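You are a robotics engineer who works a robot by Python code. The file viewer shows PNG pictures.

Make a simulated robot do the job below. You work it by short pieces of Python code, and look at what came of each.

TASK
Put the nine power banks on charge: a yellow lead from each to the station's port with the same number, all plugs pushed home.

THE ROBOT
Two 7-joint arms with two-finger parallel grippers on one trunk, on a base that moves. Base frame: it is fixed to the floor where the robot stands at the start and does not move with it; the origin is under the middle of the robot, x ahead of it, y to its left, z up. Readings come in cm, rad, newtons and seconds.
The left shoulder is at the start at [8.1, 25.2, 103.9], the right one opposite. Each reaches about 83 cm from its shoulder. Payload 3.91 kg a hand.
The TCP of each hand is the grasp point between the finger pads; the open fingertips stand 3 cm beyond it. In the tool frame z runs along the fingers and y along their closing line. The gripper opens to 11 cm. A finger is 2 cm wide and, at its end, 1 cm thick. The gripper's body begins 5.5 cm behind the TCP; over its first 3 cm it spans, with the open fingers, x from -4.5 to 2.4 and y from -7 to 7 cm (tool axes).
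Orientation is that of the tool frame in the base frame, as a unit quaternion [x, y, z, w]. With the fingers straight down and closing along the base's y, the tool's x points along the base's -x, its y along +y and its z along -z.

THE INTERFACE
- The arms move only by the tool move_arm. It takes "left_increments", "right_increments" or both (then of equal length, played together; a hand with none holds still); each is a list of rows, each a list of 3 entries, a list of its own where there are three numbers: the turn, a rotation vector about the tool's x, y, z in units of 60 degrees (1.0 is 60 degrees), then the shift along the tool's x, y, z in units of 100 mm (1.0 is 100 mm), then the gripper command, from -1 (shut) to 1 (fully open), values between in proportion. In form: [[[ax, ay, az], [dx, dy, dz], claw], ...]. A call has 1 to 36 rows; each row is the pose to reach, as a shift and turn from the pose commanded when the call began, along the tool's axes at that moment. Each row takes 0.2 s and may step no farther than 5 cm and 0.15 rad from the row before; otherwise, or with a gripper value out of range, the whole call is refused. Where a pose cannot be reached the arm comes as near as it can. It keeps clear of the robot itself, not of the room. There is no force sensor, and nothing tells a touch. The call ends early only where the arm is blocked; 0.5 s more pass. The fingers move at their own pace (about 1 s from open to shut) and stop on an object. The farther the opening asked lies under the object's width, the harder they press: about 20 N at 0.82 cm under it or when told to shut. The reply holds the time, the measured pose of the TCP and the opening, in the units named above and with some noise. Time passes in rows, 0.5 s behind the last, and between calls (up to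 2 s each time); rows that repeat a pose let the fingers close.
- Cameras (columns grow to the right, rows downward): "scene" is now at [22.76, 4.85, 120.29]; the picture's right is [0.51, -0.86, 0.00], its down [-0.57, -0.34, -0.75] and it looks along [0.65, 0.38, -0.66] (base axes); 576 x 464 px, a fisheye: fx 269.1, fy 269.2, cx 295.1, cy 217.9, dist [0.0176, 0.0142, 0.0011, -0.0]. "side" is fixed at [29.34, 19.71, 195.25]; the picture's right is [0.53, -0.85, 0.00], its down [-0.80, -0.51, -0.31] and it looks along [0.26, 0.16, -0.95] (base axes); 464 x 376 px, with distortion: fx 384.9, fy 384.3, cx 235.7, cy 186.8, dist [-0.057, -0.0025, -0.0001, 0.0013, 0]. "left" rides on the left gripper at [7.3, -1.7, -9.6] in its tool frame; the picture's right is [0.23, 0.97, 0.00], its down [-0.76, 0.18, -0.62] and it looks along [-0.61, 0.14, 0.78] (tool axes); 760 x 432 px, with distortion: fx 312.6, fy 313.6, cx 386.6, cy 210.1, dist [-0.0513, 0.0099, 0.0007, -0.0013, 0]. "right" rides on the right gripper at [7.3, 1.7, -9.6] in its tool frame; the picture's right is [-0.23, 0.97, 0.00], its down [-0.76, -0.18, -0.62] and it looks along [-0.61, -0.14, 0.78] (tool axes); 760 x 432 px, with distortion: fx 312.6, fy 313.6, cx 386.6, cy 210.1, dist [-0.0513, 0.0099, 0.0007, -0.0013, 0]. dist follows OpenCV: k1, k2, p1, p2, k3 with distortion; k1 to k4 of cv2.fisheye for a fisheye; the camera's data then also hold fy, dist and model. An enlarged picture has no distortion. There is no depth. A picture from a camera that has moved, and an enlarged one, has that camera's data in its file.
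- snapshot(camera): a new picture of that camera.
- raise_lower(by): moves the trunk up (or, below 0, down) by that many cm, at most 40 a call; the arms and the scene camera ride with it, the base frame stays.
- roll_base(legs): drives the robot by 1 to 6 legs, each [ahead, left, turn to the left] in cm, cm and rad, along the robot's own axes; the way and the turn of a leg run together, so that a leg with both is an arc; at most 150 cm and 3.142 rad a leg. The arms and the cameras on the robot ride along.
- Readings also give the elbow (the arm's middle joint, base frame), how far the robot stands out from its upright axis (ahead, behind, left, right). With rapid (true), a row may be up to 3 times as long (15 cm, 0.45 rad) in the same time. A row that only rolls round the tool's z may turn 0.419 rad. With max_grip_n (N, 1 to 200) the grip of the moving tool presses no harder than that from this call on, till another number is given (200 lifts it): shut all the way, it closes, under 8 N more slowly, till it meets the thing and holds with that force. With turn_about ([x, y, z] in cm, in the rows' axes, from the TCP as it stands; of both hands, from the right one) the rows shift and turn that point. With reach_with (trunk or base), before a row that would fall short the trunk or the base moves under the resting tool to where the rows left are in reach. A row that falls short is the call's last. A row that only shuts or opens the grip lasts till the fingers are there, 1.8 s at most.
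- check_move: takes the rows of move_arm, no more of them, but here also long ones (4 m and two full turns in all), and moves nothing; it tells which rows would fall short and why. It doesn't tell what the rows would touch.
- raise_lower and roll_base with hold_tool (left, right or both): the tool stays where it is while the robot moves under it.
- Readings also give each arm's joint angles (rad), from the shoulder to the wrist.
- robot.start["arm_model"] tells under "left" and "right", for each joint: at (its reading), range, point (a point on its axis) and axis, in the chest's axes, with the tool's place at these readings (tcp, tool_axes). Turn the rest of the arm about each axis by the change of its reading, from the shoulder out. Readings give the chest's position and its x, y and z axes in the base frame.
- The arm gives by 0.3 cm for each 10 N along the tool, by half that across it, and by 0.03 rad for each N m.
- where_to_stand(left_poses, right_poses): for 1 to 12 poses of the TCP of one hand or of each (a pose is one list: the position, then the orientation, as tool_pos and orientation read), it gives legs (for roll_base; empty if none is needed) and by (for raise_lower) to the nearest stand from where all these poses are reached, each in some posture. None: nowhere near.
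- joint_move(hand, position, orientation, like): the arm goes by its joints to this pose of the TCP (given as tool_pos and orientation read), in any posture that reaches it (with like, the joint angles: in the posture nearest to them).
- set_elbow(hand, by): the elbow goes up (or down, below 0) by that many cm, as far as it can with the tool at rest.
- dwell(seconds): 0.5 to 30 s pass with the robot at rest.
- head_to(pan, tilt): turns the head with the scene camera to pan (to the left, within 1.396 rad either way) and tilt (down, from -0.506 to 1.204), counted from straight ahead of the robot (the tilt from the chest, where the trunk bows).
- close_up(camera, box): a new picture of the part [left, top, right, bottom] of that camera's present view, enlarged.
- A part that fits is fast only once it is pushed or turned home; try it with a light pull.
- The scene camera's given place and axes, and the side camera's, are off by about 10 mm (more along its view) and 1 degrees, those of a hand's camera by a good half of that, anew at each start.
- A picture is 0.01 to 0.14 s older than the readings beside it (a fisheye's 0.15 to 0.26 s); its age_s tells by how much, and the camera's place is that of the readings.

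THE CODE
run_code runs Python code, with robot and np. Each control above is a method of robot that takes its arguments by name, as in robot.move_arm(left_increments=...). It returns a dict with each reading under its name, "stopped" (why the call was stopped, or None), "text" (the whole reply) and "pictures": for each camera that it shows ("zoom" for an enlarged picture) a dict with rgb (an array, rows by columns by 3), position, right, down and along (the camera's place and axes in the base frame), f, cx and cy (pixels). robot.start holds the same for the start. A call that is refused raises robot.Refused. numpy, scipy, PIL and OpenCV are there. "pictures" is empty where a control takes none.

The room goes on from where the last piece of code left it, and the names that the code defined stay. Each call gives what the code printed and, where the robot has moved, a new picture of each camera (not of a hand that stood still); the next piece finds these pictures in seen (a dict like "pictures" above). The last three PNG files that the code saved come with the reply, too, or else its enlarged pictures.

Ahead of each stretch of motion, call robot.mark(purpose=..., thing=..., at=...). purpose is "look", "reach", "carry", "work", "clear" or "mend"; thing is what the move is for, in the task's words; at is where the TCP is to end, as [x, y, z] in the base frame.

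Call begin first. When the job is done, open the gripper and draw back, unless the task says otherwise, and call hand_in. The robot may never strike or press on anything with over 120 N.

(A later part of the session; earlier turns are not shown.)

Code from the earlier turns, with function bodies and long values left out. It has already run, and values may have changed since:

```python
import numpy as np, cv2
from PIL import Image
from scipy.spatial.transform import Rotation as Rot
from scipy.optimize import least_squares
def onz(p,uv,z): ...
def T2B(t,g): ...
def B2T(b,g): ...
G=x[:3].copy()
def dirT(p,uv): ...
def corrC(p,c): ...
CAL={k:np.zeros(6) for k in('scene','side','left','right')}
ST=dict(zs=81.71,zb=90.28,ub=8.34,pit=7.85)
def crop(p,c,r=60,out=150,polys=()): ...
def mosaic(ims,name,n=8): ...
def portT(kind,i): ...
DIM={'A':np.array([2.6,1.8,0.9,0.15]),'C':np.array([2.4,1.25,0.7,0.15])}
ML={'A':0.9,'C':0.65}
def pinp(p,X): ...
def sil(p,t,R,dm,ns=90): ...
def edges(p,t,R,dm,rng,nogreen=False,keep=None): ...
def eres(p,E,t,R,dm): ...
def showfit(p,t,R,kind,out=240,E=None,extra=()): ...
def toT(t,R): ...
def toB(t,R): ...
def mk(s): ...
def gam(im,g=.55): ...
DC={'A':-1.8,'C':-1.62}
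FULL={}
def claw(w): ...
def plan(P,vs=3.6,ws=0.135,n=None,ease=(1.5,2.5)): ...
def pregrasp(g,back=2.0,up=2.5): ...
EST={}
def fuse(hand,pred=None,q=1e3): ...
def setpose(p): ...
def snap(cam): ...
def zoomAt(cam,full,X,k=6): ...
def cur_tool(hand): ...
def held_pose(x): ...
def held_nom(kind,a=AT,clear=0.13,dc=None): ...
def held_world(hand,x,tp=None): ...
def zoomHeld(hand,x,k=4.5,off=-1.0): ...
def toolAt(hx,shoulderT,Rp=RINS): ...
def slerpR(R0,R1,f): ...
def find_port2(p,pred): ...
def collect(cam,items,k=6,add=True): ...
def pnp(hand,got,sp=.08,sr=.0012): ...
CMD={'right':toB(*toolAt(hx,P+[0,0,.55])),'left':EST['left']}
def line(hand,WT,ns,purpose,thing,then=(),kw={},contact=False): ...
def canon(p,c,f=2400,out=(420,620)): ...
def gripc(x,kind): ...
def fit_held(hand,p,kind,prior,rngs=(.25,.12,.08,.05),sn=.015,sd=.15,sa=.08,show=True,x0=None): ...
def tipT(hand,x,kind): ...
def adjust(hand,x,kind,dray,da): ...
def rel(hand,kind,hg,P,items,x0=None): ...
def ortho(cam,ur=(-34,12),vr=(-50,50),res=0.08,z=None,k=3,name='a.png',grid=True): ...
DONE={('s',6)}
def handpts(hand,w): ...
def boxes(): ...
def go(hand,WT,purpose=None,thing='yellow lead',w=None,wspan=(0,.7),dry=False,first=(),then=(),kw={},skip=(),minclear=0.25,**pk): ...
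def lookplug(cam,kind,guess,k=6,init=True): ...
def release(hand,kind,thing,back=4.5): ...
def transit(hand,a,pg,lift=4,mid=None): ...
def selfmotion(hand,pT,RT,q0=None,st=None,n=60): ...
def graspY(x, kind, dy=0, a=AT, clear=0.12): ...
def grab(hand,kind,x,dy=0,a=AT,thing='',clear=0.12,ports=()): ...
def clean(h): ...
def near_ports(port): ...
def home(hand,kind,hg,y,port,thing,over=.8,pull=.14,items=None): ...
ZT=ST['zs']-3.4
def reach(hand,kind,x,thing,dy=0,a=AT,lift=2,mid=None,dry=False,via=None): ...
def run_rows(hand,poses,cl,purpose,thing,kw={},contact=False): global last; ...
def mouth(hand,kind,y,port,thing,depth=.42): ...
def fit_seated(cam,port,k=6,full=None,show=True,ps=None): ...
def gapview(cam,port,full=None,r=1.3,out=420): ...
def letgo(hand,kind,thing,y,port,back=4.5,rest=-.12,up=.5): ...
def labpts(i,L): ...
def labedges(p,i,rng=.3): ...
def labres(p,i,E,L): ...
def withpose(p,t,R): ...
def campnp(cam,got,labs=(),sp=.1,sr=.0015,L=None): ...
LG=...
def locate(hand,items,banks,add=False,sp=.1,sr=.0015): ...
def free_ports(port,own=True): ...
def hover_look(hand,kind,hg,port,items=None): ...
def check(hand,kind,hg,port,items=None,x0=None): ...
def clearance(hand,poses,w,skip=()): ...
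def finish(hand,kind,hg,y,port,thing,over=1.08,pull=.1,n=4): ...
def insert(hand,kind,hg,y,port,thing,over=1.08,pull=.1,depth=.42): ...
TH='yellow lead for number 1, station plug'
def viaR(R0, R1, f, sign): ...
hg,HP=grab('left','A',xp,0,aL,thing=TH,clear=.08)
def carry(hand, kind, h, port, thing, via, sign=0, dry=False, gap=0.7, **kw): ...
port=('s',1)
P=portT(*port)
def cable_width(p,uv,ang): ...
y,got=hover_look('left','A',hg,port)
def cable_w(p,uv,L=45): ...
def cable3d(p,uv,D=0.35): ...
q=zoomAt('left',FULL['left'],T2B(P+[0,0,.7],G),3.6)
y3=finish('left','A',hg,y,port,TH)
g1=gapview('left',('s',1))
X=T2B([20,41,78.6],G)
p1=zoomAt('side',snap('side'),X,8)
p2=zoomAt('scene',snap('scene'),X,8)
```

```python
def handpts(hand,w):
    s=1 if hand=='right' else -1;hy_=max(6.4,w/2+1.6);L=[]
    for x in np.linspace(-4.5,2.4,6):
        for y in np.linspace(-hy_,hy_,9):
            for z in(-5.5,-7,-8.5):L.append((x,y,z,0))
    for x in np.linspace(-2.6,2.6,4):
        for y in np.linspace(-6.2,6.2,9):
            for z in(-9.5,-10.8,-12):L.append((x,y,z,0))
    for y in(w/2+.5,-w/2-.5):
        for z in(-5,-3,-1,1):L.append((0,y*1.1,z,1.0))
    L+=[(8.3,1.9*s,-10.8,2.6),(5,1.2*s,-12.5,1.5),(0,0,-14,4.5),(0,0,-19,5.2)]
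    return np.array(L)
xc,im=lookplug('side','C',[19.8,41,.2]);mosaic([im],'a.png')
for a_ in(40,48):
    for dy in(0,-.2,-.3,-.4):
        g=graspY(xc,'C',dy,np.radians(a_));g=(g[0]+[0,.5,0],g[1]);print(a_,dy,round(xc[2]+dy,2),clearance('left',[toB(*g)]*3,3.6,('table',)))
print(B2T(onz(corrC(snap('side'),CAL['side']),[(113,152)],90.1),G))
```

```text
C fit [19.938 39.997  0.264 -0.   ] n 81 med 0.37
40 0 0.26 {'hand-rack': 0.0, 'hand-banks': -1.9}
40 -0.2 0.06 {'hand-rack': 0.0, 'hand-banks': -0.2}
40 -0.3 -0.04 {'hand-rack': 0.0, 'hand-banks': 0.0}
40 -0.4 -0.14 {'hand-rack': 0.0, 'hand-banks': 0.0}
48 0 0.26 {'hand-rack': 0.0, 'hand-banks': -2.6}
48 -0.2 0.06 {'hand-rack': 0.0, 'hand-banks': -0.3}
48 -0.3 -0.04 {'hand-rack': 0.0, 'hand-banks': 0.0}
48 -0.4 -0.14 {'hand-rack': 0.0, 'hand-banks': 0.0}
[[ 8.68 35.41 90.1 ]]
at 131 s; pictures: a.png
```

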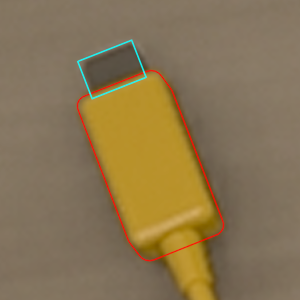

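```python
for a_ in(44,50):
    for dy in(-.6,-.7,-.8):
        g=graspY(xc,'C',dy,np.radians(a_));print(a_,dy,round(xc[2]+dy,2),clearance('left',[toB(*g)]*3,3.8,('table',)))
_=ortho('side',(4,26),(30,44),.03,z=83,k=8,name='a.png')
aL=np.radians(46);cur=toT(*CMD['left']);g=graspY(xc,'C',-.72,aL);pg=pregrasp(g)
W=[(np.array([-6,38,91.]),viaR(cur[1],pg[1],.3,-1)),(np.array([5,46,92.]),viaR(cur[1],pg[1],.75,-1)),(pg[0]-1.5*pg[1][:,2]+[0,0,1.5],viaR(cur[1],pg[1],.98,-1)),pg]
go('left',W+[g],dry=True,skip=('table',),ws=.145,w=3.8)
```

```text
44 -0.6 -0.34 {'hand-rack': 0.0, 'hand-banks': 0.6}
44 -0.7 -0.44 {'hand-rack': 0.0, 'hand-banks': 1.2}
44 -0.8 -0.54 {'hand-rack': 0.8, 'hand-banks': 1.8}
50 -0.6 -0.34 {'hand-rack': 0.0, 'hand-banks': 0.5}
50 -0.7 -0.44 {'hand-rack': 0.0, 'hand-banks': 1.2}
50 -0.8 -0.54 {'hand-rack': 0.6, 'hand-banks': 1.8}
28 rows; clear {'hand-rack': 0.2, 'hand-banks': 1.3, 'arm-lwall': 2.3}
every row is in reach
[-5.8 34.7 89.4] True [ 1.65  0.87 -1.51  2.2   0.39 -1.34  1.  ] elb [-30.  64. 105.] wr [-20.  35. 102.]
[-5.7 37.8 90.8] True [ 1.77  1.01 -1.65  2.25  0.34 -1.17  0.51] elb [-33.  67. 108.] wr [-21.  39. 102.]
[-2.3 40.7 91.3] True [ 1.9   1.08 -1.78  2.13  0.36 -0.89 -0.06] elb [-34.  68. 110.] wr [-18.  43. 102.]
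[ 1.7 43.6 91.7] True [ 2.09  1.07 -1.97  1.94  0.49 -0.59 -0.68] elb [-34.  68. 113.] wr [-13.  48. 103.]
[ 6.1 45.3 91.4] True [ 2.33  0.92 -2.31  1.7   0.73 -0.28 -1.29] elb [-31.  65. 118.] wr [ -8.  51. 103.]
[12.9 42.2 88.1] False [ 2.33  0.55 -2.57  1.34  1.07 -0.01 -1.87] elb [-23.  56. 119.] wr [ -0.  48. 100.]
[17.  40.2 80.9] True [ 2.04  0.38 -2.45  0.89 -0.14  0.18 -0.89] elb [-21.  51. 111.] wr [ 5. 46. 94.]
at 131 s; pictures: scene, side, a.png
```

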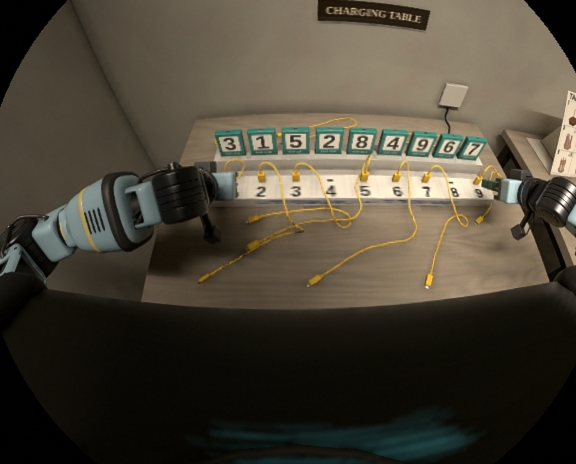

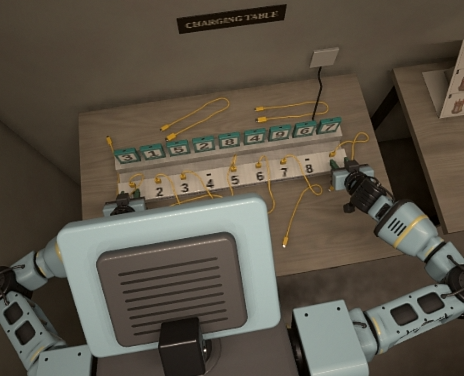

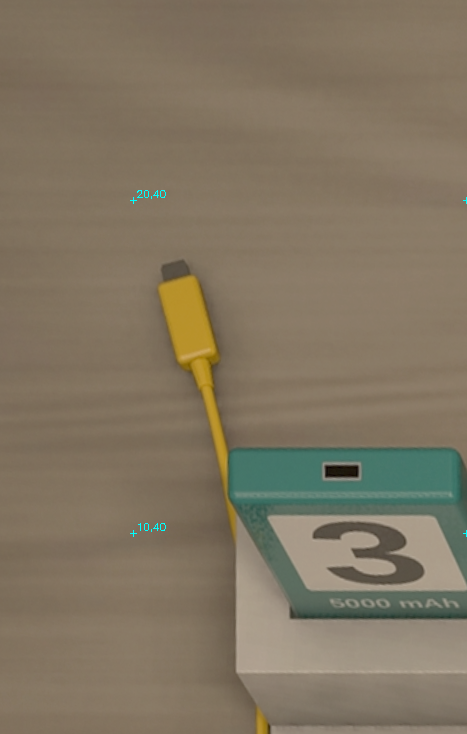

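```python
X=EST['right'][0]+EST['right'][1]@[0,0,-10];ims=[]
for cam,hand in(('side','right'),('scene','right'),('scene','left')):
    t,R=EST[hand];p=zoomAt(cam,snap(cam),t+R@[0,0,-8],4 if cam=='side' else 3.5)
    def bx(x0,x1,y0,y1,z0,z1): 
        c=pinp(p,np.array([[x,y,z] for x in(x0,x1) for y in(y0,y1) for z in(z0,z1)])@R.T+t);return cv2.convexHull(c.astype(np.float32))[:,0]
    ims.append(gam(crop(p,pinp(p,t+R@[0,0,-8])[0],190 if cam=='side' else 260,420,[(bx(-2.4,2.4,-6.4,6.4,-5.5,-11.5),(255,0,0)),(bx(-4.5,-2.4,-3,3,-5.5,-9.5),(0,255,0))]),.7))
mosaic(ims,'a.png')
def handpts(hand,w):
    s=1 if hand=='right' else -1;hy_=max(6.4,w/2+1.6);L=[]
    for x in np.linspace(-2.4,2.4,5):
        for y in np.linspace(-hy_,hy_,11):
            for z in np.linspace(-5.5,-11.5,6):L.append((x,y,z,0))
    for y in np.linspace(-3,3,5):
        for z in np.linspace(-5.5,-9.5,4):L.append((-4.5,y,z,0))
    for y in(w/2+.5,-w/2-.5):
        for z in(-5,-3,-1,1):L.append((0,y*1.1,z,1.0))
    L+=[(8.3,1.9*s,-10.8,2.6),(5,1.2*s,-12.5,1.5),(0,0,-13.5,4.3),(0,0,-19,5.2)]
    return np.array(L)
for a_ in(38,44):
    for dy in(-.5,-.6,-.7):
        g=graspY(xc,'C',dy,np.radians(a_));print(a_,dy,round(xc[2]+dy,2),clearance('left',[toB(*g)]*3,3.8,('table',)))
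```

```text
38 -0.5 -0.24 {'hand-rack': 0.9, 'hand-banks': 0.0}
38 -0.6 -0.34 {'hand-rack': 0.9, 'hand-banks': 0.5}
38 -0.7 -0.44 {'hand-rack': 0.9, 'hand-banks': 1.2}
44 -0.5 -0.24 {'hand-rack': 0.2, 'hand-banks': 0.0}
44 -0.6 -0.34 {'hand-rack': 0.2, 'hand-banks': 0.5}
44 -0.7 -0.44 {'hand-rack': 0.2, 'hand-banks': 1.2}
at 131 s; pictures: a.png
```

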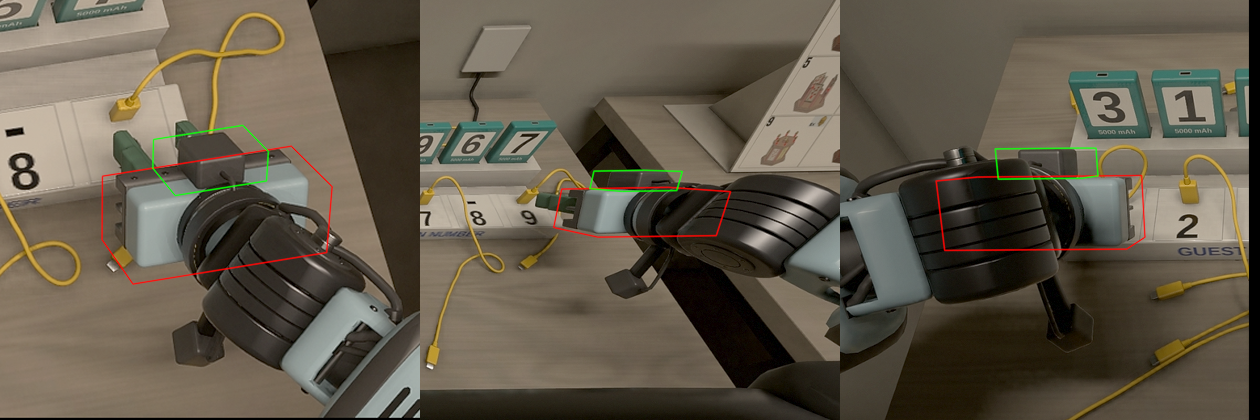

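```python
def handpts(hand,w):
    s=1 if hand=='right' else -1;hy_=max(6.0,w/2+1.6);L=[]
    for x in np.linspace(-2.4,2.4,5):
        for y in np.linspace(-1,1,11):
            L+=[(x,y*hy_,z,0) for z in(-5.5,-6.4,-7.3)]+[(x*.95,y*5.4,z,0) for z in(-8.5,-9.7,-10.9)]
    for y in np.linspace(-2.5,2.5,5):
        for z in np.linspace(-5.5,-9.5,4):L.append((-4.5,y,z,0))
    for y in(w/2+.5,-w/2-.5):
        for z in(-5,-3,-1,1):L.append((0,y*1.1,z,1.0))
    L+=[(8.3,1.9*s,-10.8,2.6),(5,1.2*s,-12.5,1.5),(0,0,-13.5,4.3),(0,0,-19,5.2)]
    return np.array(L)
DC['C']=-1.8;aL=np.radians(39);TH='yellow lead for number 1, bank plug'
g=graspY(xc,'C',-.55,aL);pg=(g[0]-2.5*g[1][:,2]+[0,.8,1.8],g[1])
W=[(np.array([-4,38,91.]),viaR(cur[1],pg[1],.3,-1)),(np.array([7,45,92.]),viaR(cur[1],pg[1],.75,-1)),(pg[0]-1.5*pg[1][:,2]+[0,.7,1.5],viaR(cur[1],pg[1],.98,-1)),pg]
go('left',W+[g],dry=True,skip=('table',),ws=.145,w=3.6)
```

```text
27 rows; clear {'hand-rack': 0.8, 'hand-banks': 0.5, 'arm-lwall': 3.8}
every row is in reach
[-5.1 34.  89.1] True [ 1.63  0.84 -1.47  2.16  0.45 -1.34  1.08] elb [-30.  63. 104.] wr [-19.  34. 102.]
[-4.2 37.2 90.6] True [ 1.77  0.97 -1.59  2.16  0.5  -1.16  0.53] elb [-32.  66. 108.] wr [-18.  39. 103.]
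[-0.8 40.  91.3] True [ 1.92  1.01 -1.72  2.04  0.61 -0.93 -0.1 ] elb [-32.  67. 110.] wr [-15.  42. 104.]
[ 3.3 42.6 91.7] True [ 2.08  0.98 -1.88  1.85  0.82 -0.71 -0.81] elb [-32.  66. 113.] wr [-10.  46. 105.]
[ 7.6 44.6 91.5] True [ 2.22  0.88 -2.08  1.62  1.14 -0.54 -1.6 ] elb [-29.  64. 116.] wr [ -5.  48. 105.]
[13.3 42.6 88.2] True [ 2.17  0.63 -2.16  1.28  1.48 -0.45 -2.41] elb [-24.  58. 115.] wr [  2.  46. 103.]
[17.1 39.8 81.1] True [ 1.94  0.42 -2.07  0.88  1.68 -0.43 -2.88] elb [-21.  52. 109.] wr [ 6. 43. 96.]
at 131 s; pictures: scene, side
```

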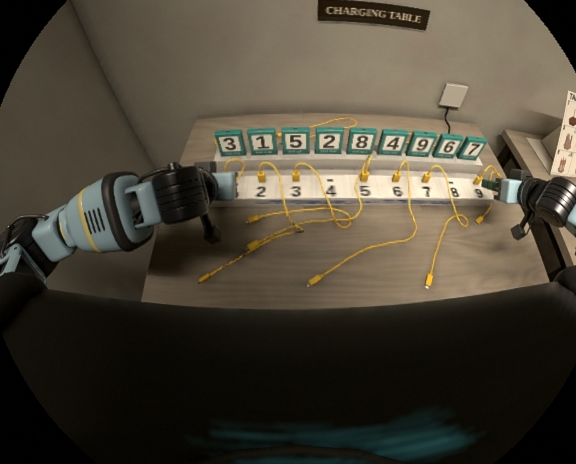

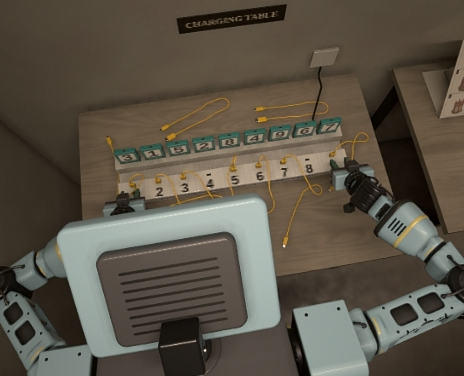

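```python
L=[]
for cam,uv in(('left',(600,200)),('side',(30,154)),('scene',(100,90))):
    c=corrC(snap(cam),CAL[cam]);o,d=dirT(c,uv);L.append((o,d));print(cam,'v at u=33:',round(o[1]+d[1]*(33-o[0])/d[0],1))
W=[(np.array([-3,36,92.5]),viaR(cur[1],pg[1],.3,-1)),(np.array([8,43.5,93.]),viaR(cur[1],pg[1],.75,-1)),(pg[0]-1.5*pg[1][:,2]+[0,.7,1.5],viaR(cur[1],pg[1],.98,-1)),pg]
go('left',W,'reach',TH,ws=.145,w=3.6)
xc0=xc;xc,im=lookplug('left','C',xc,4.5,False);mosaic([im],'a.png')
```

```text
left v at u=33: 77.8
side v at u=33: 81.5
scene v at u=33: 82.6
26 rows; clear {'hand-rack': 3.4, 'hand-banks': 1.2}
t=136.7 stop=None left tcp [15.46 40.7  84.99] w 3.48 q [ 2.05  0.52 -2.09  1.08  1.55 -0.47 -2.72] elb [-22.1  54.9 112.4] chz 114.38
   err [-0.17 -0.31  0.08] [0.09 0.05 0.09]
C fit [19.869 39.972  0.26  -0.   ] n 81 med 0.16
at 137 s; pictures: scene, left, side, a.png
```

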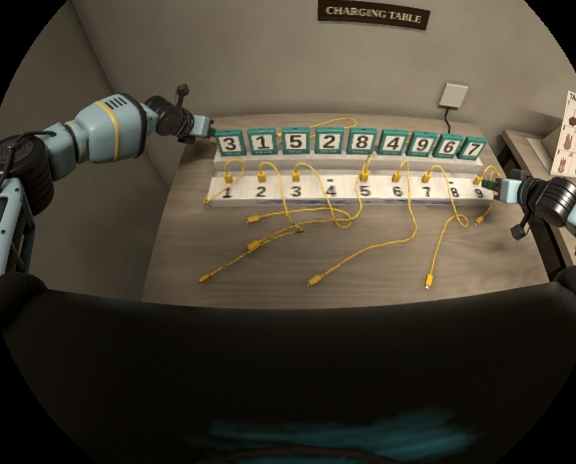

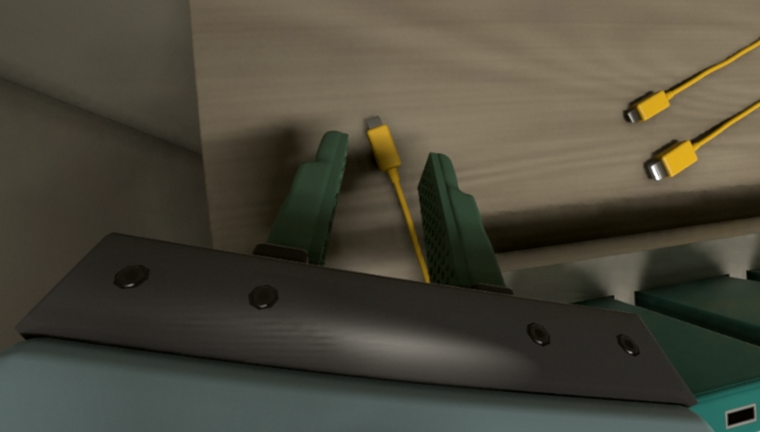

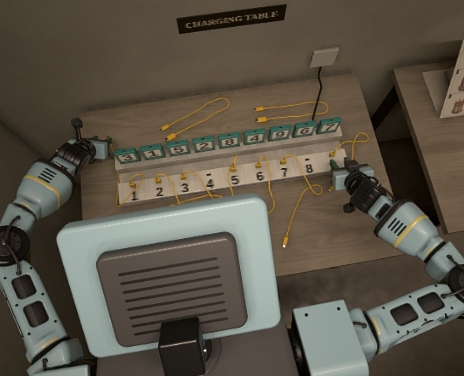

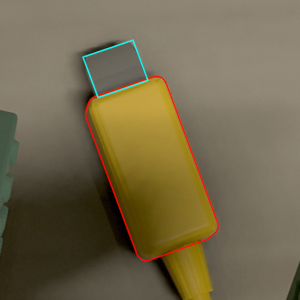

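```python
g=graspY(xc,'C',-.55,aL,clear=.08);lat=np.array([np.sin(.29),np.cos(.29),0]);g0=(g[0]+.3*lat,g[1]);g1=(g[0]+1.3*lat,g[1])
poses=plan([CMD['left'],toB(*g0)],vs=1.6);n=len(poses);print(clearance('left',poses,3.6,('table',)))
poses+=[toB(g[0]+f*lat,g[1]) for f in(.8,1.3,1.3)];cl=[claw(3.6)]*n+[claw(2.8),claw(2.0),-1]
run_rows('left',poses,cl,'reach',TH)
hn=held_nom('C',aL,.08);p=zoomHeld('left',hn);hg=fit_held('left',p,'C',hn,rngs=(.6,.45,.3,.15,.08,.05),sn=.3,sd=.4,sa=.004);HP=p
t,R=toT(*held_world('left',hg));print('height over table',round(t[2]-ZT-DIM['C'][2]/2,2))
mosaic([gam(showfit(p,*held_world('left',hg),'C',400),.7)],'a.png')
```

```text
{'hand-rack': 0.8, 'hand-banks': 0.8}
t=139.0 stop=None left tcp [17.38 41.   81.06] w 1.19 q [ 1.9   0.43 -1.99  0.84  1.7  -0.46 -2.99] elb [-21.4  52.  107.9] chz 114.53
   err [-0.05 -0.03  0.05] [-0.05 -0.02 -0.24]
C held [ 1.04  0.01  4.19 38.95 -0.78  0.35] sd [0.01 0.   0.03 0.23] slip [0.53 0.01 0.05] n 38 med 0.45
height over table 0.09
at 139 s; pictures: scene, left, side, a.png
```

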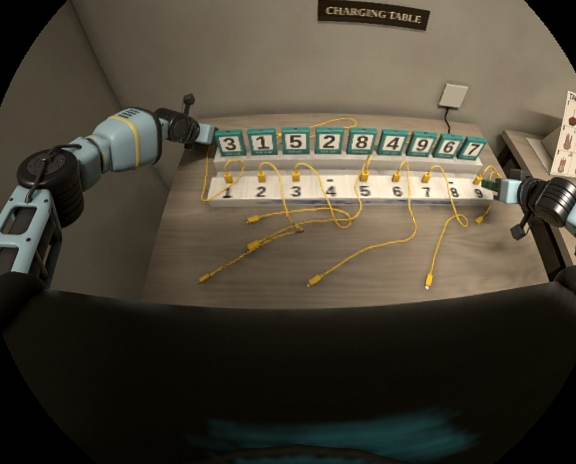

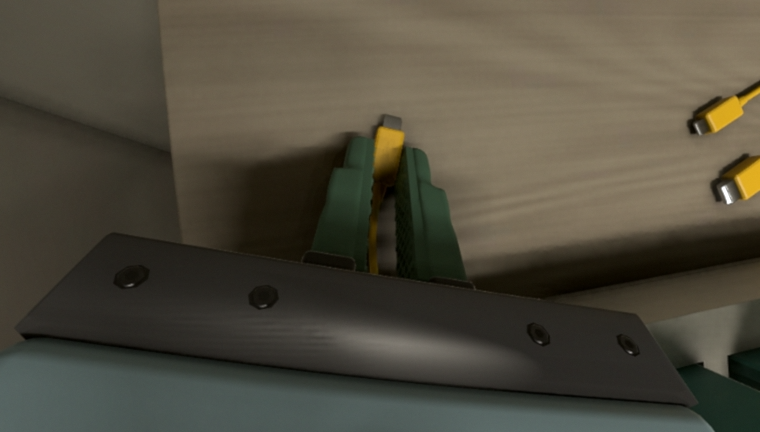

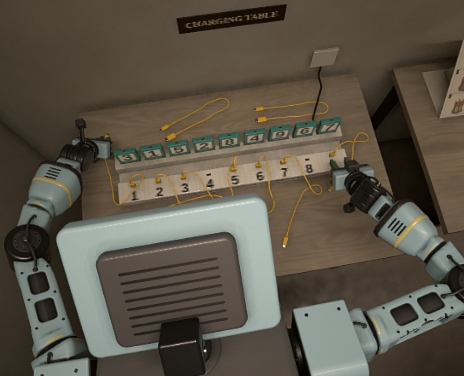

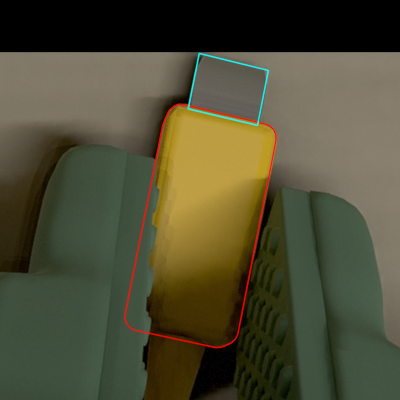

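```python
DC['C']=-2.25;p=zoomHeld('left',hg);hg=fit_held('left',p,'C',hg,sn=.3,sd=.3,sa=.004)
BANKPOS={3:1,1:2,5:3,2:4,8:5,4:6,9:7,6:8,7:9}
port=('b',BANKPOS[1]);t0,R0=toT(*CMD['left'])
via=[(t0+[-1.5,1.5,5.5],.03),([8,44,94.5],.3),([1,37,97.5],.72),([2.5,27,98],.96)]
carry('left','C',hg,port,TH,via,sign=1,ws=.145,dry=True)
```

```text
C held [ 1.    0.03  4.26 38.95 -1.26 -0.58] sd [0.01 0.   0.03 0.23] slip [ 0.02 -0.   -0.08] n 38 med 0.54
27 rows; clear {'hand-rack': 2.2, 'hand-banks': 2.0}
left hand would fall short: row 24, 25, 26, 27 (row 24: joint 3, 7 at its end (1 is at the shoulder); short by 0.7 cm and 1.606 rad; another posture of the arm reaches the last pose; with reach_with the robot looks for a place from which the rows are in reach)
[14.8 42.7 87.5] True [ 2.09  0.61 -2.08  1.16  1.58 -0.47 -2.56] elb [-23.  57. 114.] wr [  3.  47. 102.]
[ 9.8 43.7 92.7] True [ 2.24  0.82 -2.1   1.52  1.29 -0.47 -1.7 ] elb [-28.  63. 117.] wr [ -3.  48. 106.]
[ 6.1 42.1 95.3] True [ 2.17  0.95 -1.93  1.76  0.94 -0.6  -0.87] elb [-31.  66. 115.] wr [ -8.  47. 108.]
[ 3.3 39.3 96.5] True [ 2.03  0.97 -1.73  1.94  0.7  -0.82 -0.13] elb [-31.  66. 113.] wr [-11.  43. 108.]
[ 1.3 35.5 97.6] True [ 1.91  0.89 -1.57  2.04  0.58 -1.1   0.52] elb [-29.  64. 111.] wr [-14.  38. 109.]
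[ 2.4 28.4 97.9] True [ 1.82  0.63 -1.43  1.94  0.53 -1.36  1.08] elb [-24.  57. 108.] wr [-13.  29. 110.]
[ 5.8 24.  94.9] True [ 1.75  0.44 -1.4   1.71  0.47 -1.36  1.29] elb [-22.  52. 105.] wr [ -9.  24. 107.]
at 139 s; pictures: scene, side, 1030_zoom.png
```

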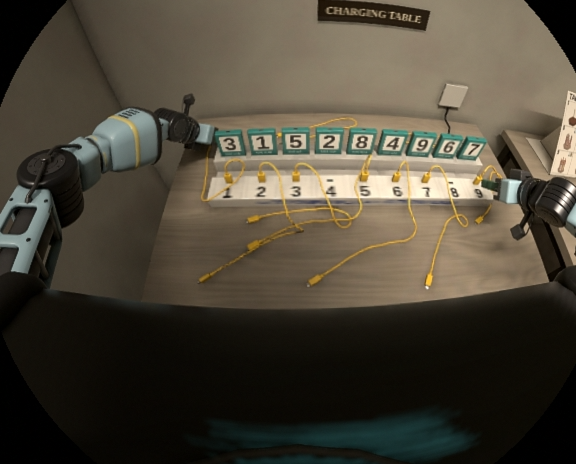

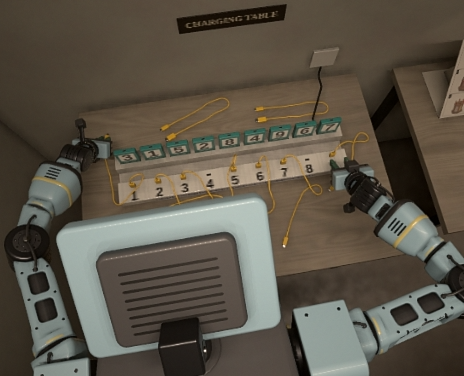

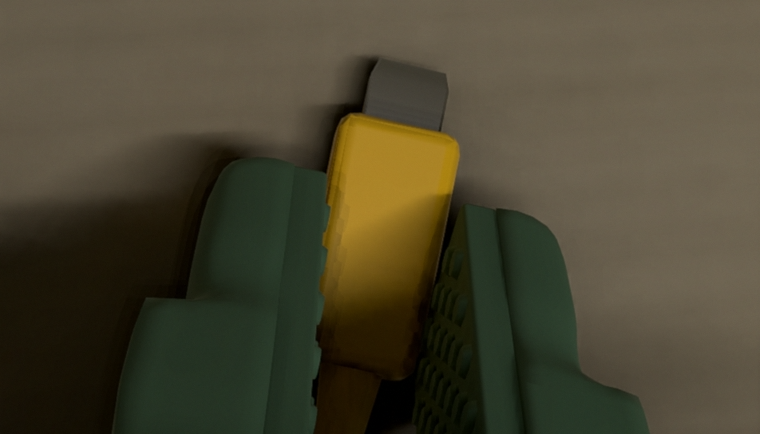

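```python
def rows_for(cur,poses,claws):
    p0,R0=cur;out=[];prev=np.zeros(3)
    for (p,R),c in zip(poses,claws):
        rv=Rot.from_matrix(R0.T@R).as_rotvec();an=np.linalg.norm(rv)
        if an>2:
            alt=rv/an*(an-2*np.pi)
            if np.linalg.norm(alt-prev)<np.linalg.norm(rv-prev):rv=alt
        prev=rv;out.append([list(rv/np.radians(60)),list(R0.T@(p-p0)/10),float(c)])
    return out
carry('left','C',hg,port,TH,via,sign=1,ws=.145,dry=True);mosaic([],'a.png')
```

```text
27 rows; clear {'hand-rack': 2.2, 'hand-banks': 2.0}
every row is in reach
[14.8 42.7 87.5] True [ 2.09  0.61 -2.08  1.16  1.58 -0.47 -2.56] elb [-23.  57. 114.] wr [  3.  47. 102.]
[ 9.8 43.7 92.7] True [ 2.24  0.82 -2.1   1.52  1.29 -0.47 -1.7 ] elb [-28.  63. 117.] wr [ -3.  48. 106.]
[ 6.1 42.1 95.3] True [ 2.17  0.95 -1.93  1.76  0.94 -0.6  -0.87] elb [-31.  66. 115.] wr [ -8.  47. 108.]
[ 3.3 39.3 96.5] True [ 2.03  0.97 -1.73  1.94  0.7  -0.82 -0.13] elb [-31.  66. 113.] wr [-11.  43. 108.]
[ 1.3 35.5 97.6] True [ 1.91  0.89 -1.57  2.04  0.58 -1.1   0.52] elb [-29.  64. 111.] wr [-14.  38. 109.]
[ 2.4 28.4 97.9] True [ 1.82  0.63 -1.43  1.94  0.53 -1.36  1.08] elb [-24.  57. 108.] wr [-13.  29. 110.]
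[ 5.8 24.  94.9] True [ 1.75  0.44 -1.4   1.71  0.47 -1.36  1.29] elb [-22.  52. 105.] wr [ -9.  24. 107.]
at 139 s; pictures: scene, side, a.png
```

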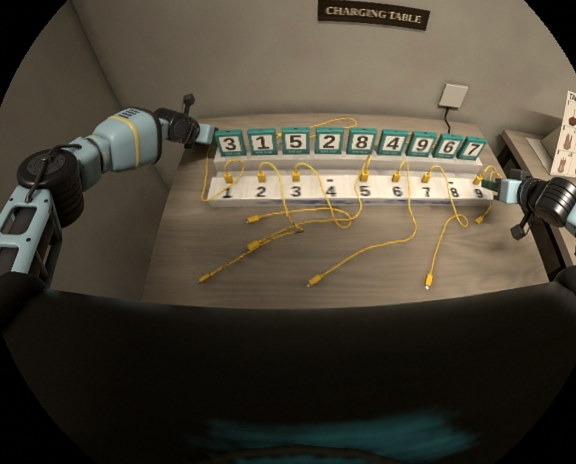

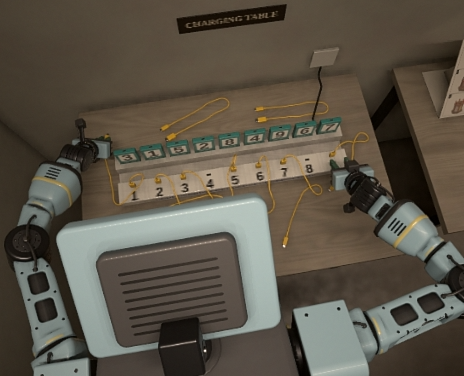

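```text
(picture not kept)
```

```python
carry('left','C',hg,port,TH,via,sign=1,ws=.145)
y,got=hover_look('left','C',hg,port)
p=zoomHeld('left',hg,off=-.9);yb=fit_held('left',p,'C',hg,sn=.3,sd=.3,sa=.006);print(tipT('left',yb,'C')-portT(*port))
```

```text
27 rows; clear {'hand-rack': 2.2, 'hand-banks': 2.0}
t=144.8 stop=None left tcp [ 5.71 24.03 95.  ] w 1.19 q [ 1.74  0.44 -1.39  1.72  0.47 -1.36  1.28] elb [-22.2  51.9 105. ] chz 114.51
   err [-0.12  0.02  0.06] [ 0.01 -0.09 -0.23]
loc ['b1', 'b2', 'b3', 'b4'] [(1, 36), (2, 18), (3, 14)] d [-0.03  0.02 -0.04] [-0.06  0.07 -0.  ] med 0.31 p90 0.84
C held [ 1.01  0.05  4.26 38.67 -1.58 -0.53] sd [0.02 0.   0.03 0.81] slip [ 0. -0. -0.] n 40 med 0.27
shoulder-port [-0.14  0.04  1.36] tip [-0.14  0.06  0.71] dir [-0.29  1.59] twist 0.3
C held [ 1.    0.05  4.28 38.89 -1.52 -0.52] sd [0.01 0.   0.03 0.34] slip [ 0.01 -0.01 -0.02] n 40 med 0.29
[-0.12  0.06  0.71]
at 145 s; pictures: scene, left, side, a.png
```

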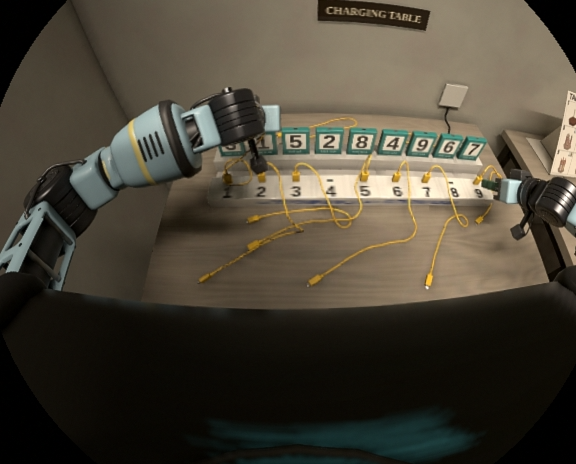

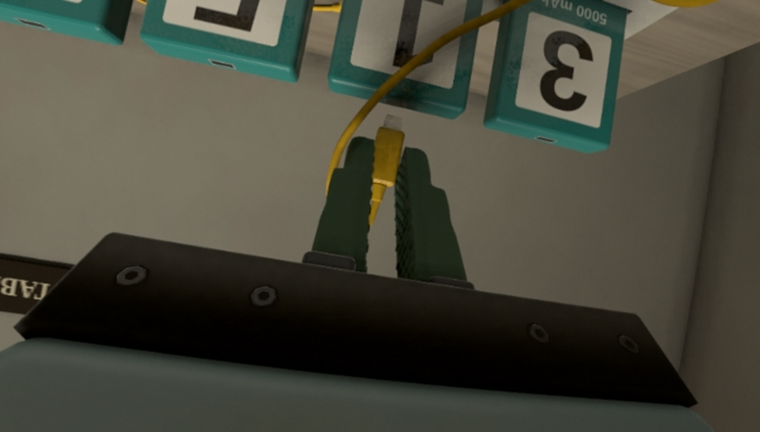

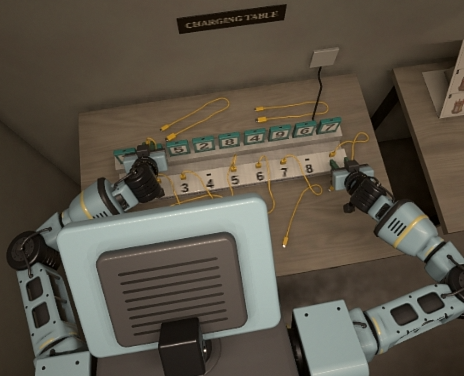

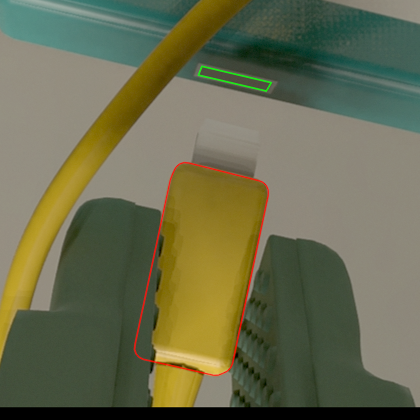

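```python
P=portT(*port);t,R=held_world('left',y);d1=zoomAt('side',snap('side'),t+R@[-1.5,0,0],8)
E2=edges(d1,t,R,DIM['C'],.5,keep=lambda X:X[0]<-2.2 and X[2]<-.1);print('side resid px',eres(d1,E2,t,R,DIM['C']),'px/cm',d1['f']/np.linalg.norm(t-d1['position']))
xy=sil(d1,t,R,DIM['C'],120)[2];mosaic([gam(crop(d1,xy.mean(0),80,400),.7),gam(crop(d1,xy.mean(0),80,400,[(xy,(255,0,0))]),.7)],'a.png')
```

```text
side resid px [0.64 1.08 1.56 1.83 1.88 1.63 1.15 1.2  1.43 1.39 1.18 0.71 0.34] px/cm 26.072693164936116
at 145 s; pictures: a.png
```

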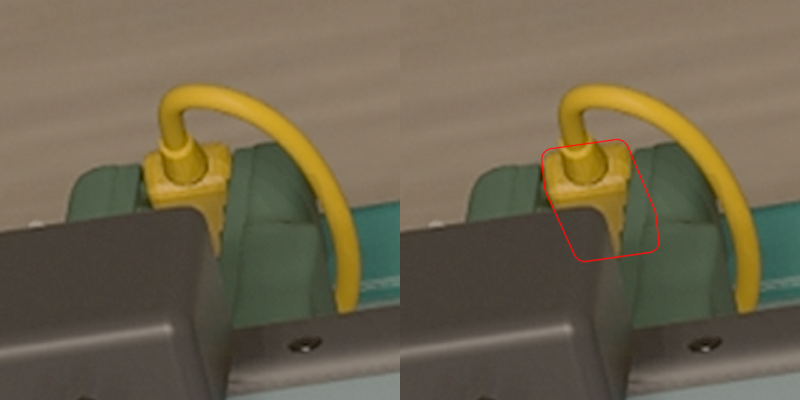

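```python
BIAS=np.array([-0.0,-0.01,0])
mouth('left','C',y,port,TH,depth=.32);y2,d=check('left','C',hg,port)
mosaic([np.array(Image.open('a.png')),cv2.resize(gapview('left',port,r=.9),(888,400))],'a.png') if False else None
```

```text
t=146.0 stop=None left tcp [ 5.78 24.04 94.19] w 1.19 q [ 1.73  0.44 -1.4   1.71  0.44 -1.35  1.29] elb [-22.5  51.9 104.6] chz 114.51
   err [-0.03  0.07  0.27] [ 0.04 -0.18  0.32]
loc ['b1', 'b3', 'b4'] [(1, 36), (2, 17), (3, 18)] d [ 0.02  0.03 -0.03] [-0.11  0.06 -0.07] med 0.34 p90 0.68
C held [ 1.    0.05  4.27 39.03 -1.54 -0.59] sd [0.02 0.01 0.04 1.12] slip [ 0. -0. -0.] n 40 med 0.3
shoulder-port [0.01 0.09 0.56] tip [ 0.01  0.11 -0.09] dir [0.39 1.55]
at 146 s; pictures: scene, left, side, a.png
```

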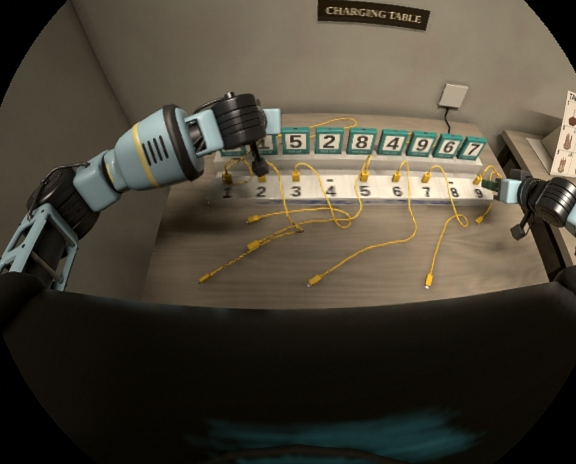

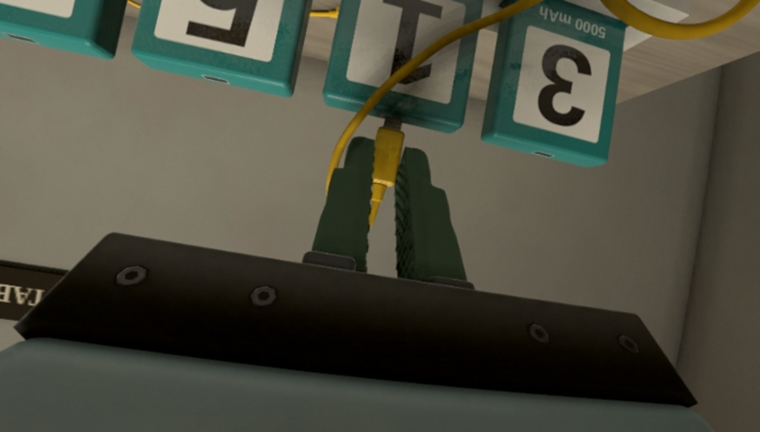

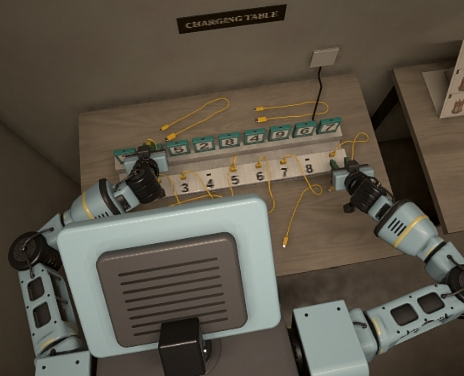

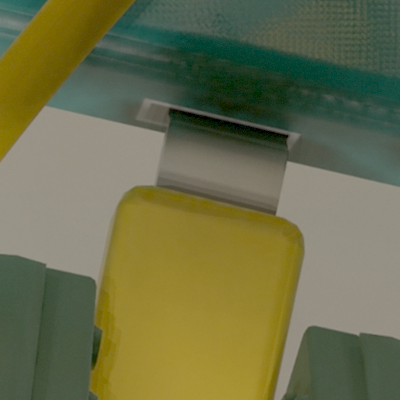

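```python
BIAS=np.array([0.0,-0.11,0]);h=clean(y)
line('left',[toolAt(h,P+BIAS+[0,0,.38]),toolAt(h,P+BIAS+[0,0,-.05])],[1,2],'work',TH,contact=True)
y2,d=check('left','C',hg,port)
```

```text
t=147.0 stop=None left tcp [ 5.82 23.95 93.95] w 1.19 q [ 1.74  0.44 -1.41  1.7   0.44 -1.35  1.31] elb [-22.1  51.8 104.5] chz 114.49
   err [0.02 0.14 0.46] [ 0.05 -0.49  0.27]
loc ['b1', 'b3', 'b4'] [(1, 36), (2, 18), (3, 18)] d [-0.01 -0.02 -0.03] [-0.04  0.08  0.03] med 0.34 p90 0.69
C held [ 1.01  0.05  4.27 38.96 -1.54 -0.54] sd [0.02 0.01 0.04 1.11] slip [ 0. -0. -0.] n 40 med 0.34
shoulder-port [0.05 0.03 0.39] tip [ 0.06  0.05 -0.26] dir [0.68 1.6 ]
at 147 s; pictures: scene, side, a.png
```

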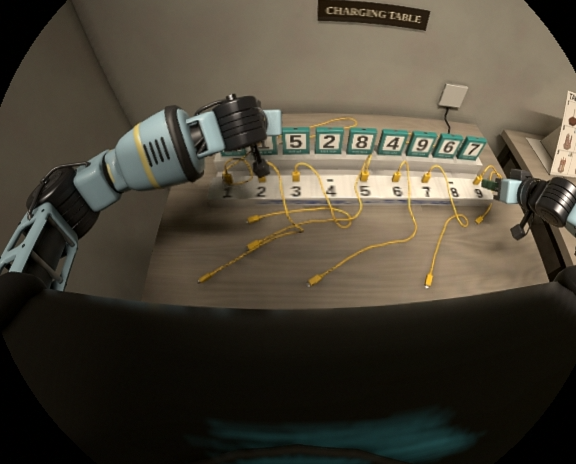

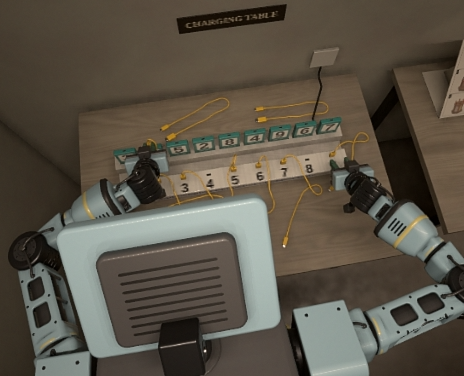

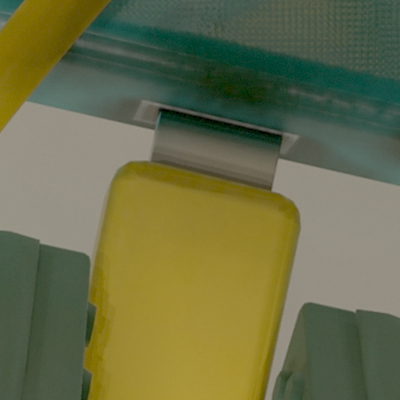

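```python
BIAS=np.array([0.03,-0.07,0])
y3=finish('left','C',hg,y,port,TH,over=.9,n=3)
```

```text
t=147.8 stop=None left tcp [ 5.97 23.95 93.52] w 1.19 q [ 1.72  0.43 -1.42  1.69  0.41 -1.34  1.31] elb [-22.2  51.6 104.4] chz 114.69
   err [0.13 0.05 0.93] [ 0.01 -1.08  0.36]
loc ['b1', 'b3', 'b4'] [(1, 36), (2, 19), (3, 18)] d [-0.02 -0.04 -0.07] [-0.12  0.11 -0.03] med 0.34 p90 2.62
C held [ 0.93  0.06  4.34 41.46 -1.74 -0.61] sd [0.02 0.   0.03 0.98] slip [-0.01 -0.01 -0.01] n 41 med 0.46
shoulder-port [ 0.32 -0.03  0.03] tip [ 0.36 -0.01 -0.62] dir [3.69 1.76]
NOT HOME
at 148 s; pictures: scene, left, side, a.png
```

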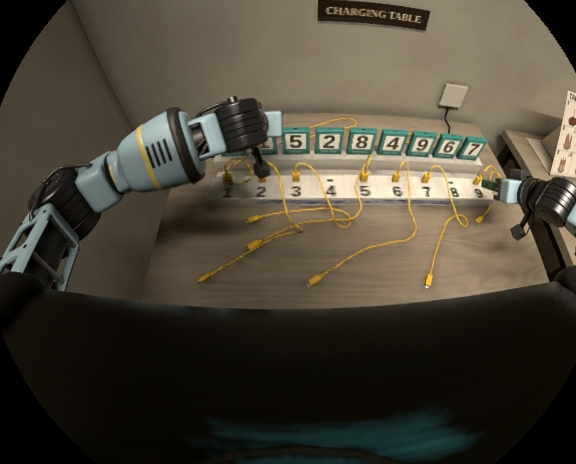

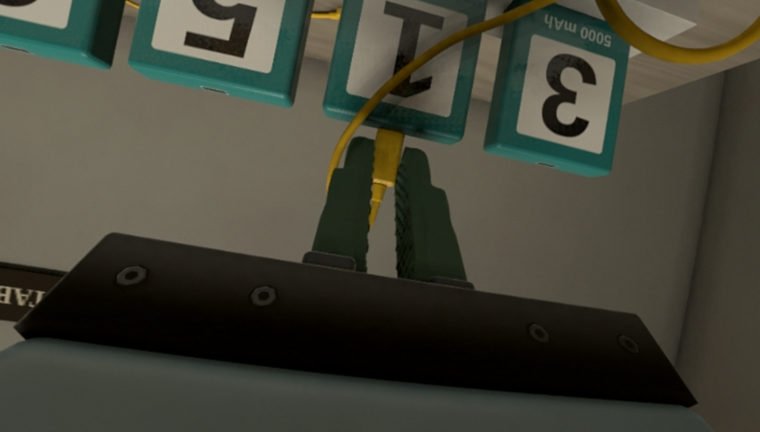

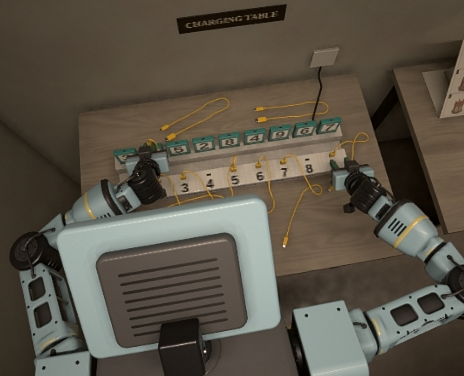

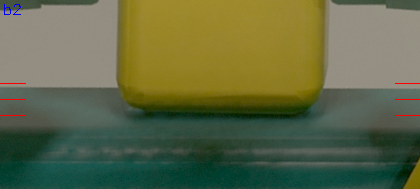

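```python
p=zoomHeld('left',hg,off=-.9);y2=fit_held('left',p,'C',hg,sa=.05,x0=y);h2_=clean(y2);BIAS=np.array([0.05,-0.03,0])
line('left',[toolAt(h2_,P+BIAS+[0,0,-.25]),toolAt(h2_,P+BIAS+[0,0,-.6])],[2,1],'work',TH,contact=True)
def bank_shift(hand,i):
    # lean of a bank, from its label: shift of the top along u and v
    X=T2B([7.7,(5-i)*ST['pit'],87.5],G)[0];p=zoomAt(hand,FULL[hand],X,2.6);E=labedges(p,i,.6)
    if len(E)<8:return None
    X0=labpts(i,LG)[0][E[:,0].astype(int)];lev=((X0[:,2]-79.5)/(ST['zb']-79.5))[:,None]
    f=lambda x:np.r_[((pinp(p,T2B(X0+lev*[x[0],x[1],0]+[0,0,x[2]],G))-E[:,1:3])*E[:,3:]).sum(1),x/[1,1,.3]]
    return least_squares(f,np.zeros(3),loss='soft_l1').x
def check(hand,kind,hg,port,items=None,x0=None):
    P=portT(*port);bs=[i for i in range(port[1]-2,port[1]+3) if ('b',i)!=port and ('b',i) not in DONE] or list(range(port[1]-2,port[1]+3))
    locate(hand,free_ports(port,False),bs,sp=.12,sr=.002);sh=np.zeros(3)
    if port[0]=='b':
        sh=bank_shift(hand,port[1]);print('bank shift',sh);sh=np.zeros(3) if sh is None else sh
    p=zoomHeld(hand,hg,off=-.9);y=fit_held(hand,p,kind,hg,sa=.05,x0=x0);t,R=toT(*held_world(hand,y));print('shoulder-port',t-P-sh,'tip',t+R[:,0]*ML[kind]-P-sh,'dir',np.degrees(R[:2,0]))
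    q=zoomAt(hand,FULL[hand],T2B(P+[0,0,.5],G),7);Image.fromarray(gam(crop(q,pinp(q,T2B(P+[0,0,.5],G))[0],200,400),.5)).save('a.png');return y,t-P-sh
y3,d=check('left','C',hg,port,x0=y2)
```

```text
C held [ 0.91  0.06  4.35 41.8  -1.78 -0.61] sd [0.02 0.   0.03 1.  ] slip [-0.01 -0.01 -0.01] n 41 med 0.49
t=148.7 stop=None left tcp [ 5.9  23.9  93.61] w 1.19 q [ 1.74  0.43 -1.4   1.68  0.49 -1.35  1.28] elb [-22.   51.8 104.8] chz 114.42
   err [-0.04  0.    0.57] [-0.22 -0.92  0.03]
loc ['b1', 'b3', 'b4'] [(1, 36), (3, 20), (4, 7)] d [ 0.08  0.02 -0.01] [-0.01  0.05  0.04] med 0.35 p90 0.85
bank shift [-0.05 -0.04 -0.01]
C held [ 0.96  0.05  4.29 39.93 -1.5  -0.72] sd [0.02 0.01 0.04 1.2 ] slip [-0.02 -0.   -0.01] n 40 med 0.64
shoulder-port [0.12 0.01 0.01] tip [ 0.11  0.02 -0.64] dir [-1.   1.3]
at 149 s; pictures: scene, left, side, a.png
```

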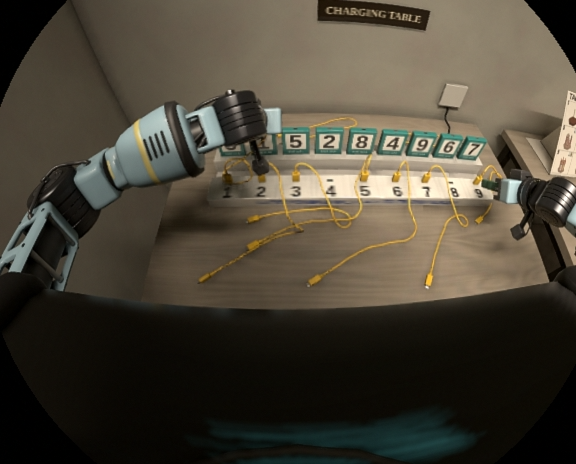

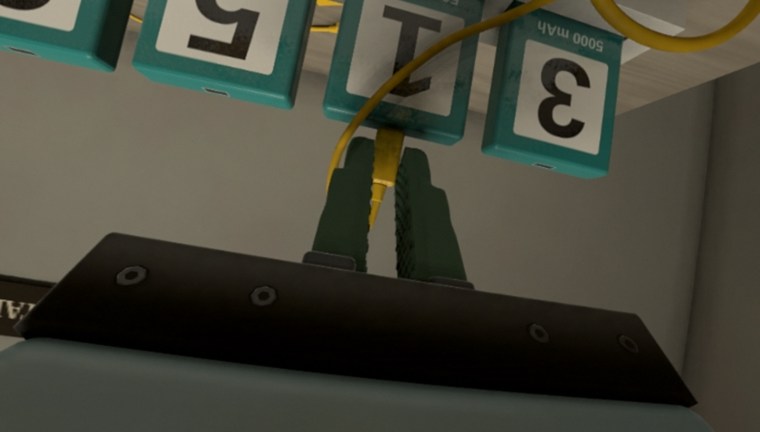

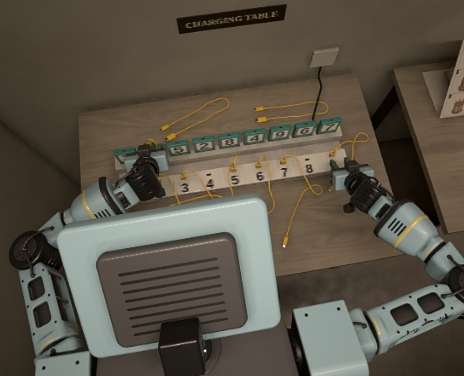

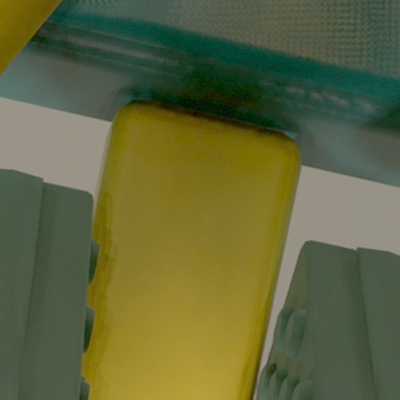

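```python
im=gapview('left',port,r=.9,out=720);Image.fromarray(gam(im,.75)).save('a.png')
```

```text
at 149 s; pictures: a.png
```

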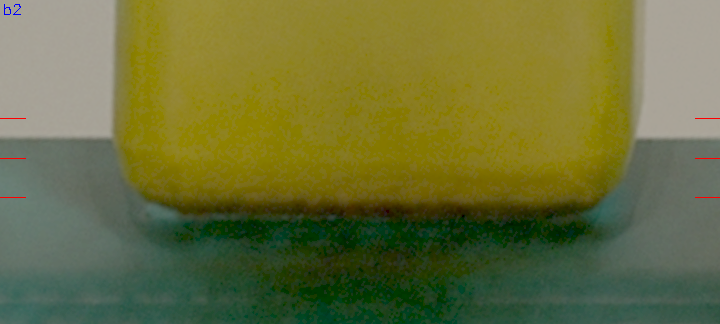

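```python
line('left',[toolAt(clean(y3),P+BIAS+[0,0,.12])],[2],'work',TH,contact=True)
y4,d=check('left','C',hg,port,x0=y3);i1=gapview('left',port,r=.9)
DONE.add(port)
a=letgo('left','C',TH,y4,port,rest=-.1)
locate('left',[('b',1),('b',3),('b',4)],(1,3,4));print(bank_shift('left',2))
mosaic([i1,gapview('left',port,r=.9)],'a.png');DIM['C'][:3]/=1.004;DC['C']=-1.7
```

```text
t=149.4 stop=None left tcp [ 5.98 23.9  93.57] w 1.19 q [ 1.73  0.43 -1.4   1.68  0.47 -1.34  1.28] elb [-21.9  51.5 104.5] chz 114.53
   err [ 0.12 -0.05 -0.13] [-0.21 -0.04  0.1 ]
loc ['b1', 'b3', 'b4'] [(1, 36), (3, 20), (4, 7)] d [0.03 0.03 0.04] [-0.01  0.07  0.04] med 0.33 p90 0.91
bank shift [ 0.11 -0.06  0.03]
C held [ 0.95  0.05  4.32 40.69 -1.43 -0.81] sd [0.02 0.   0.03 1.02] slip [-0.01 -0.01 -0.01] n 41 med 0.65
shoulder-port [ 0.12  0.01 -0.01] tip [ 0.13  0.02 -0.66] dir [0.72 1.28]
t=151.3 stop=None left tcp [ 2.56 23.85 97.09] w 2.99 q [ 1.78  0.47 -1.38  1.84  0.53 -1.47  1.32] elb [-22.2  52.8 106.1] chz 114.57
   err [ 0.1  -0.04  0.13] [-0.09 -0.24  0.23]
loc ['b1', 'b3', 'b4'] [(1, 36), (3, 16)] d [ 0.   -0.01 -0.04] [-0.08 -0.03  0.04] med 0.24 p90 0.7
[-0.28 -0.3   0.11]
at 151 s; pictures: scene, left, side, a.png
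```

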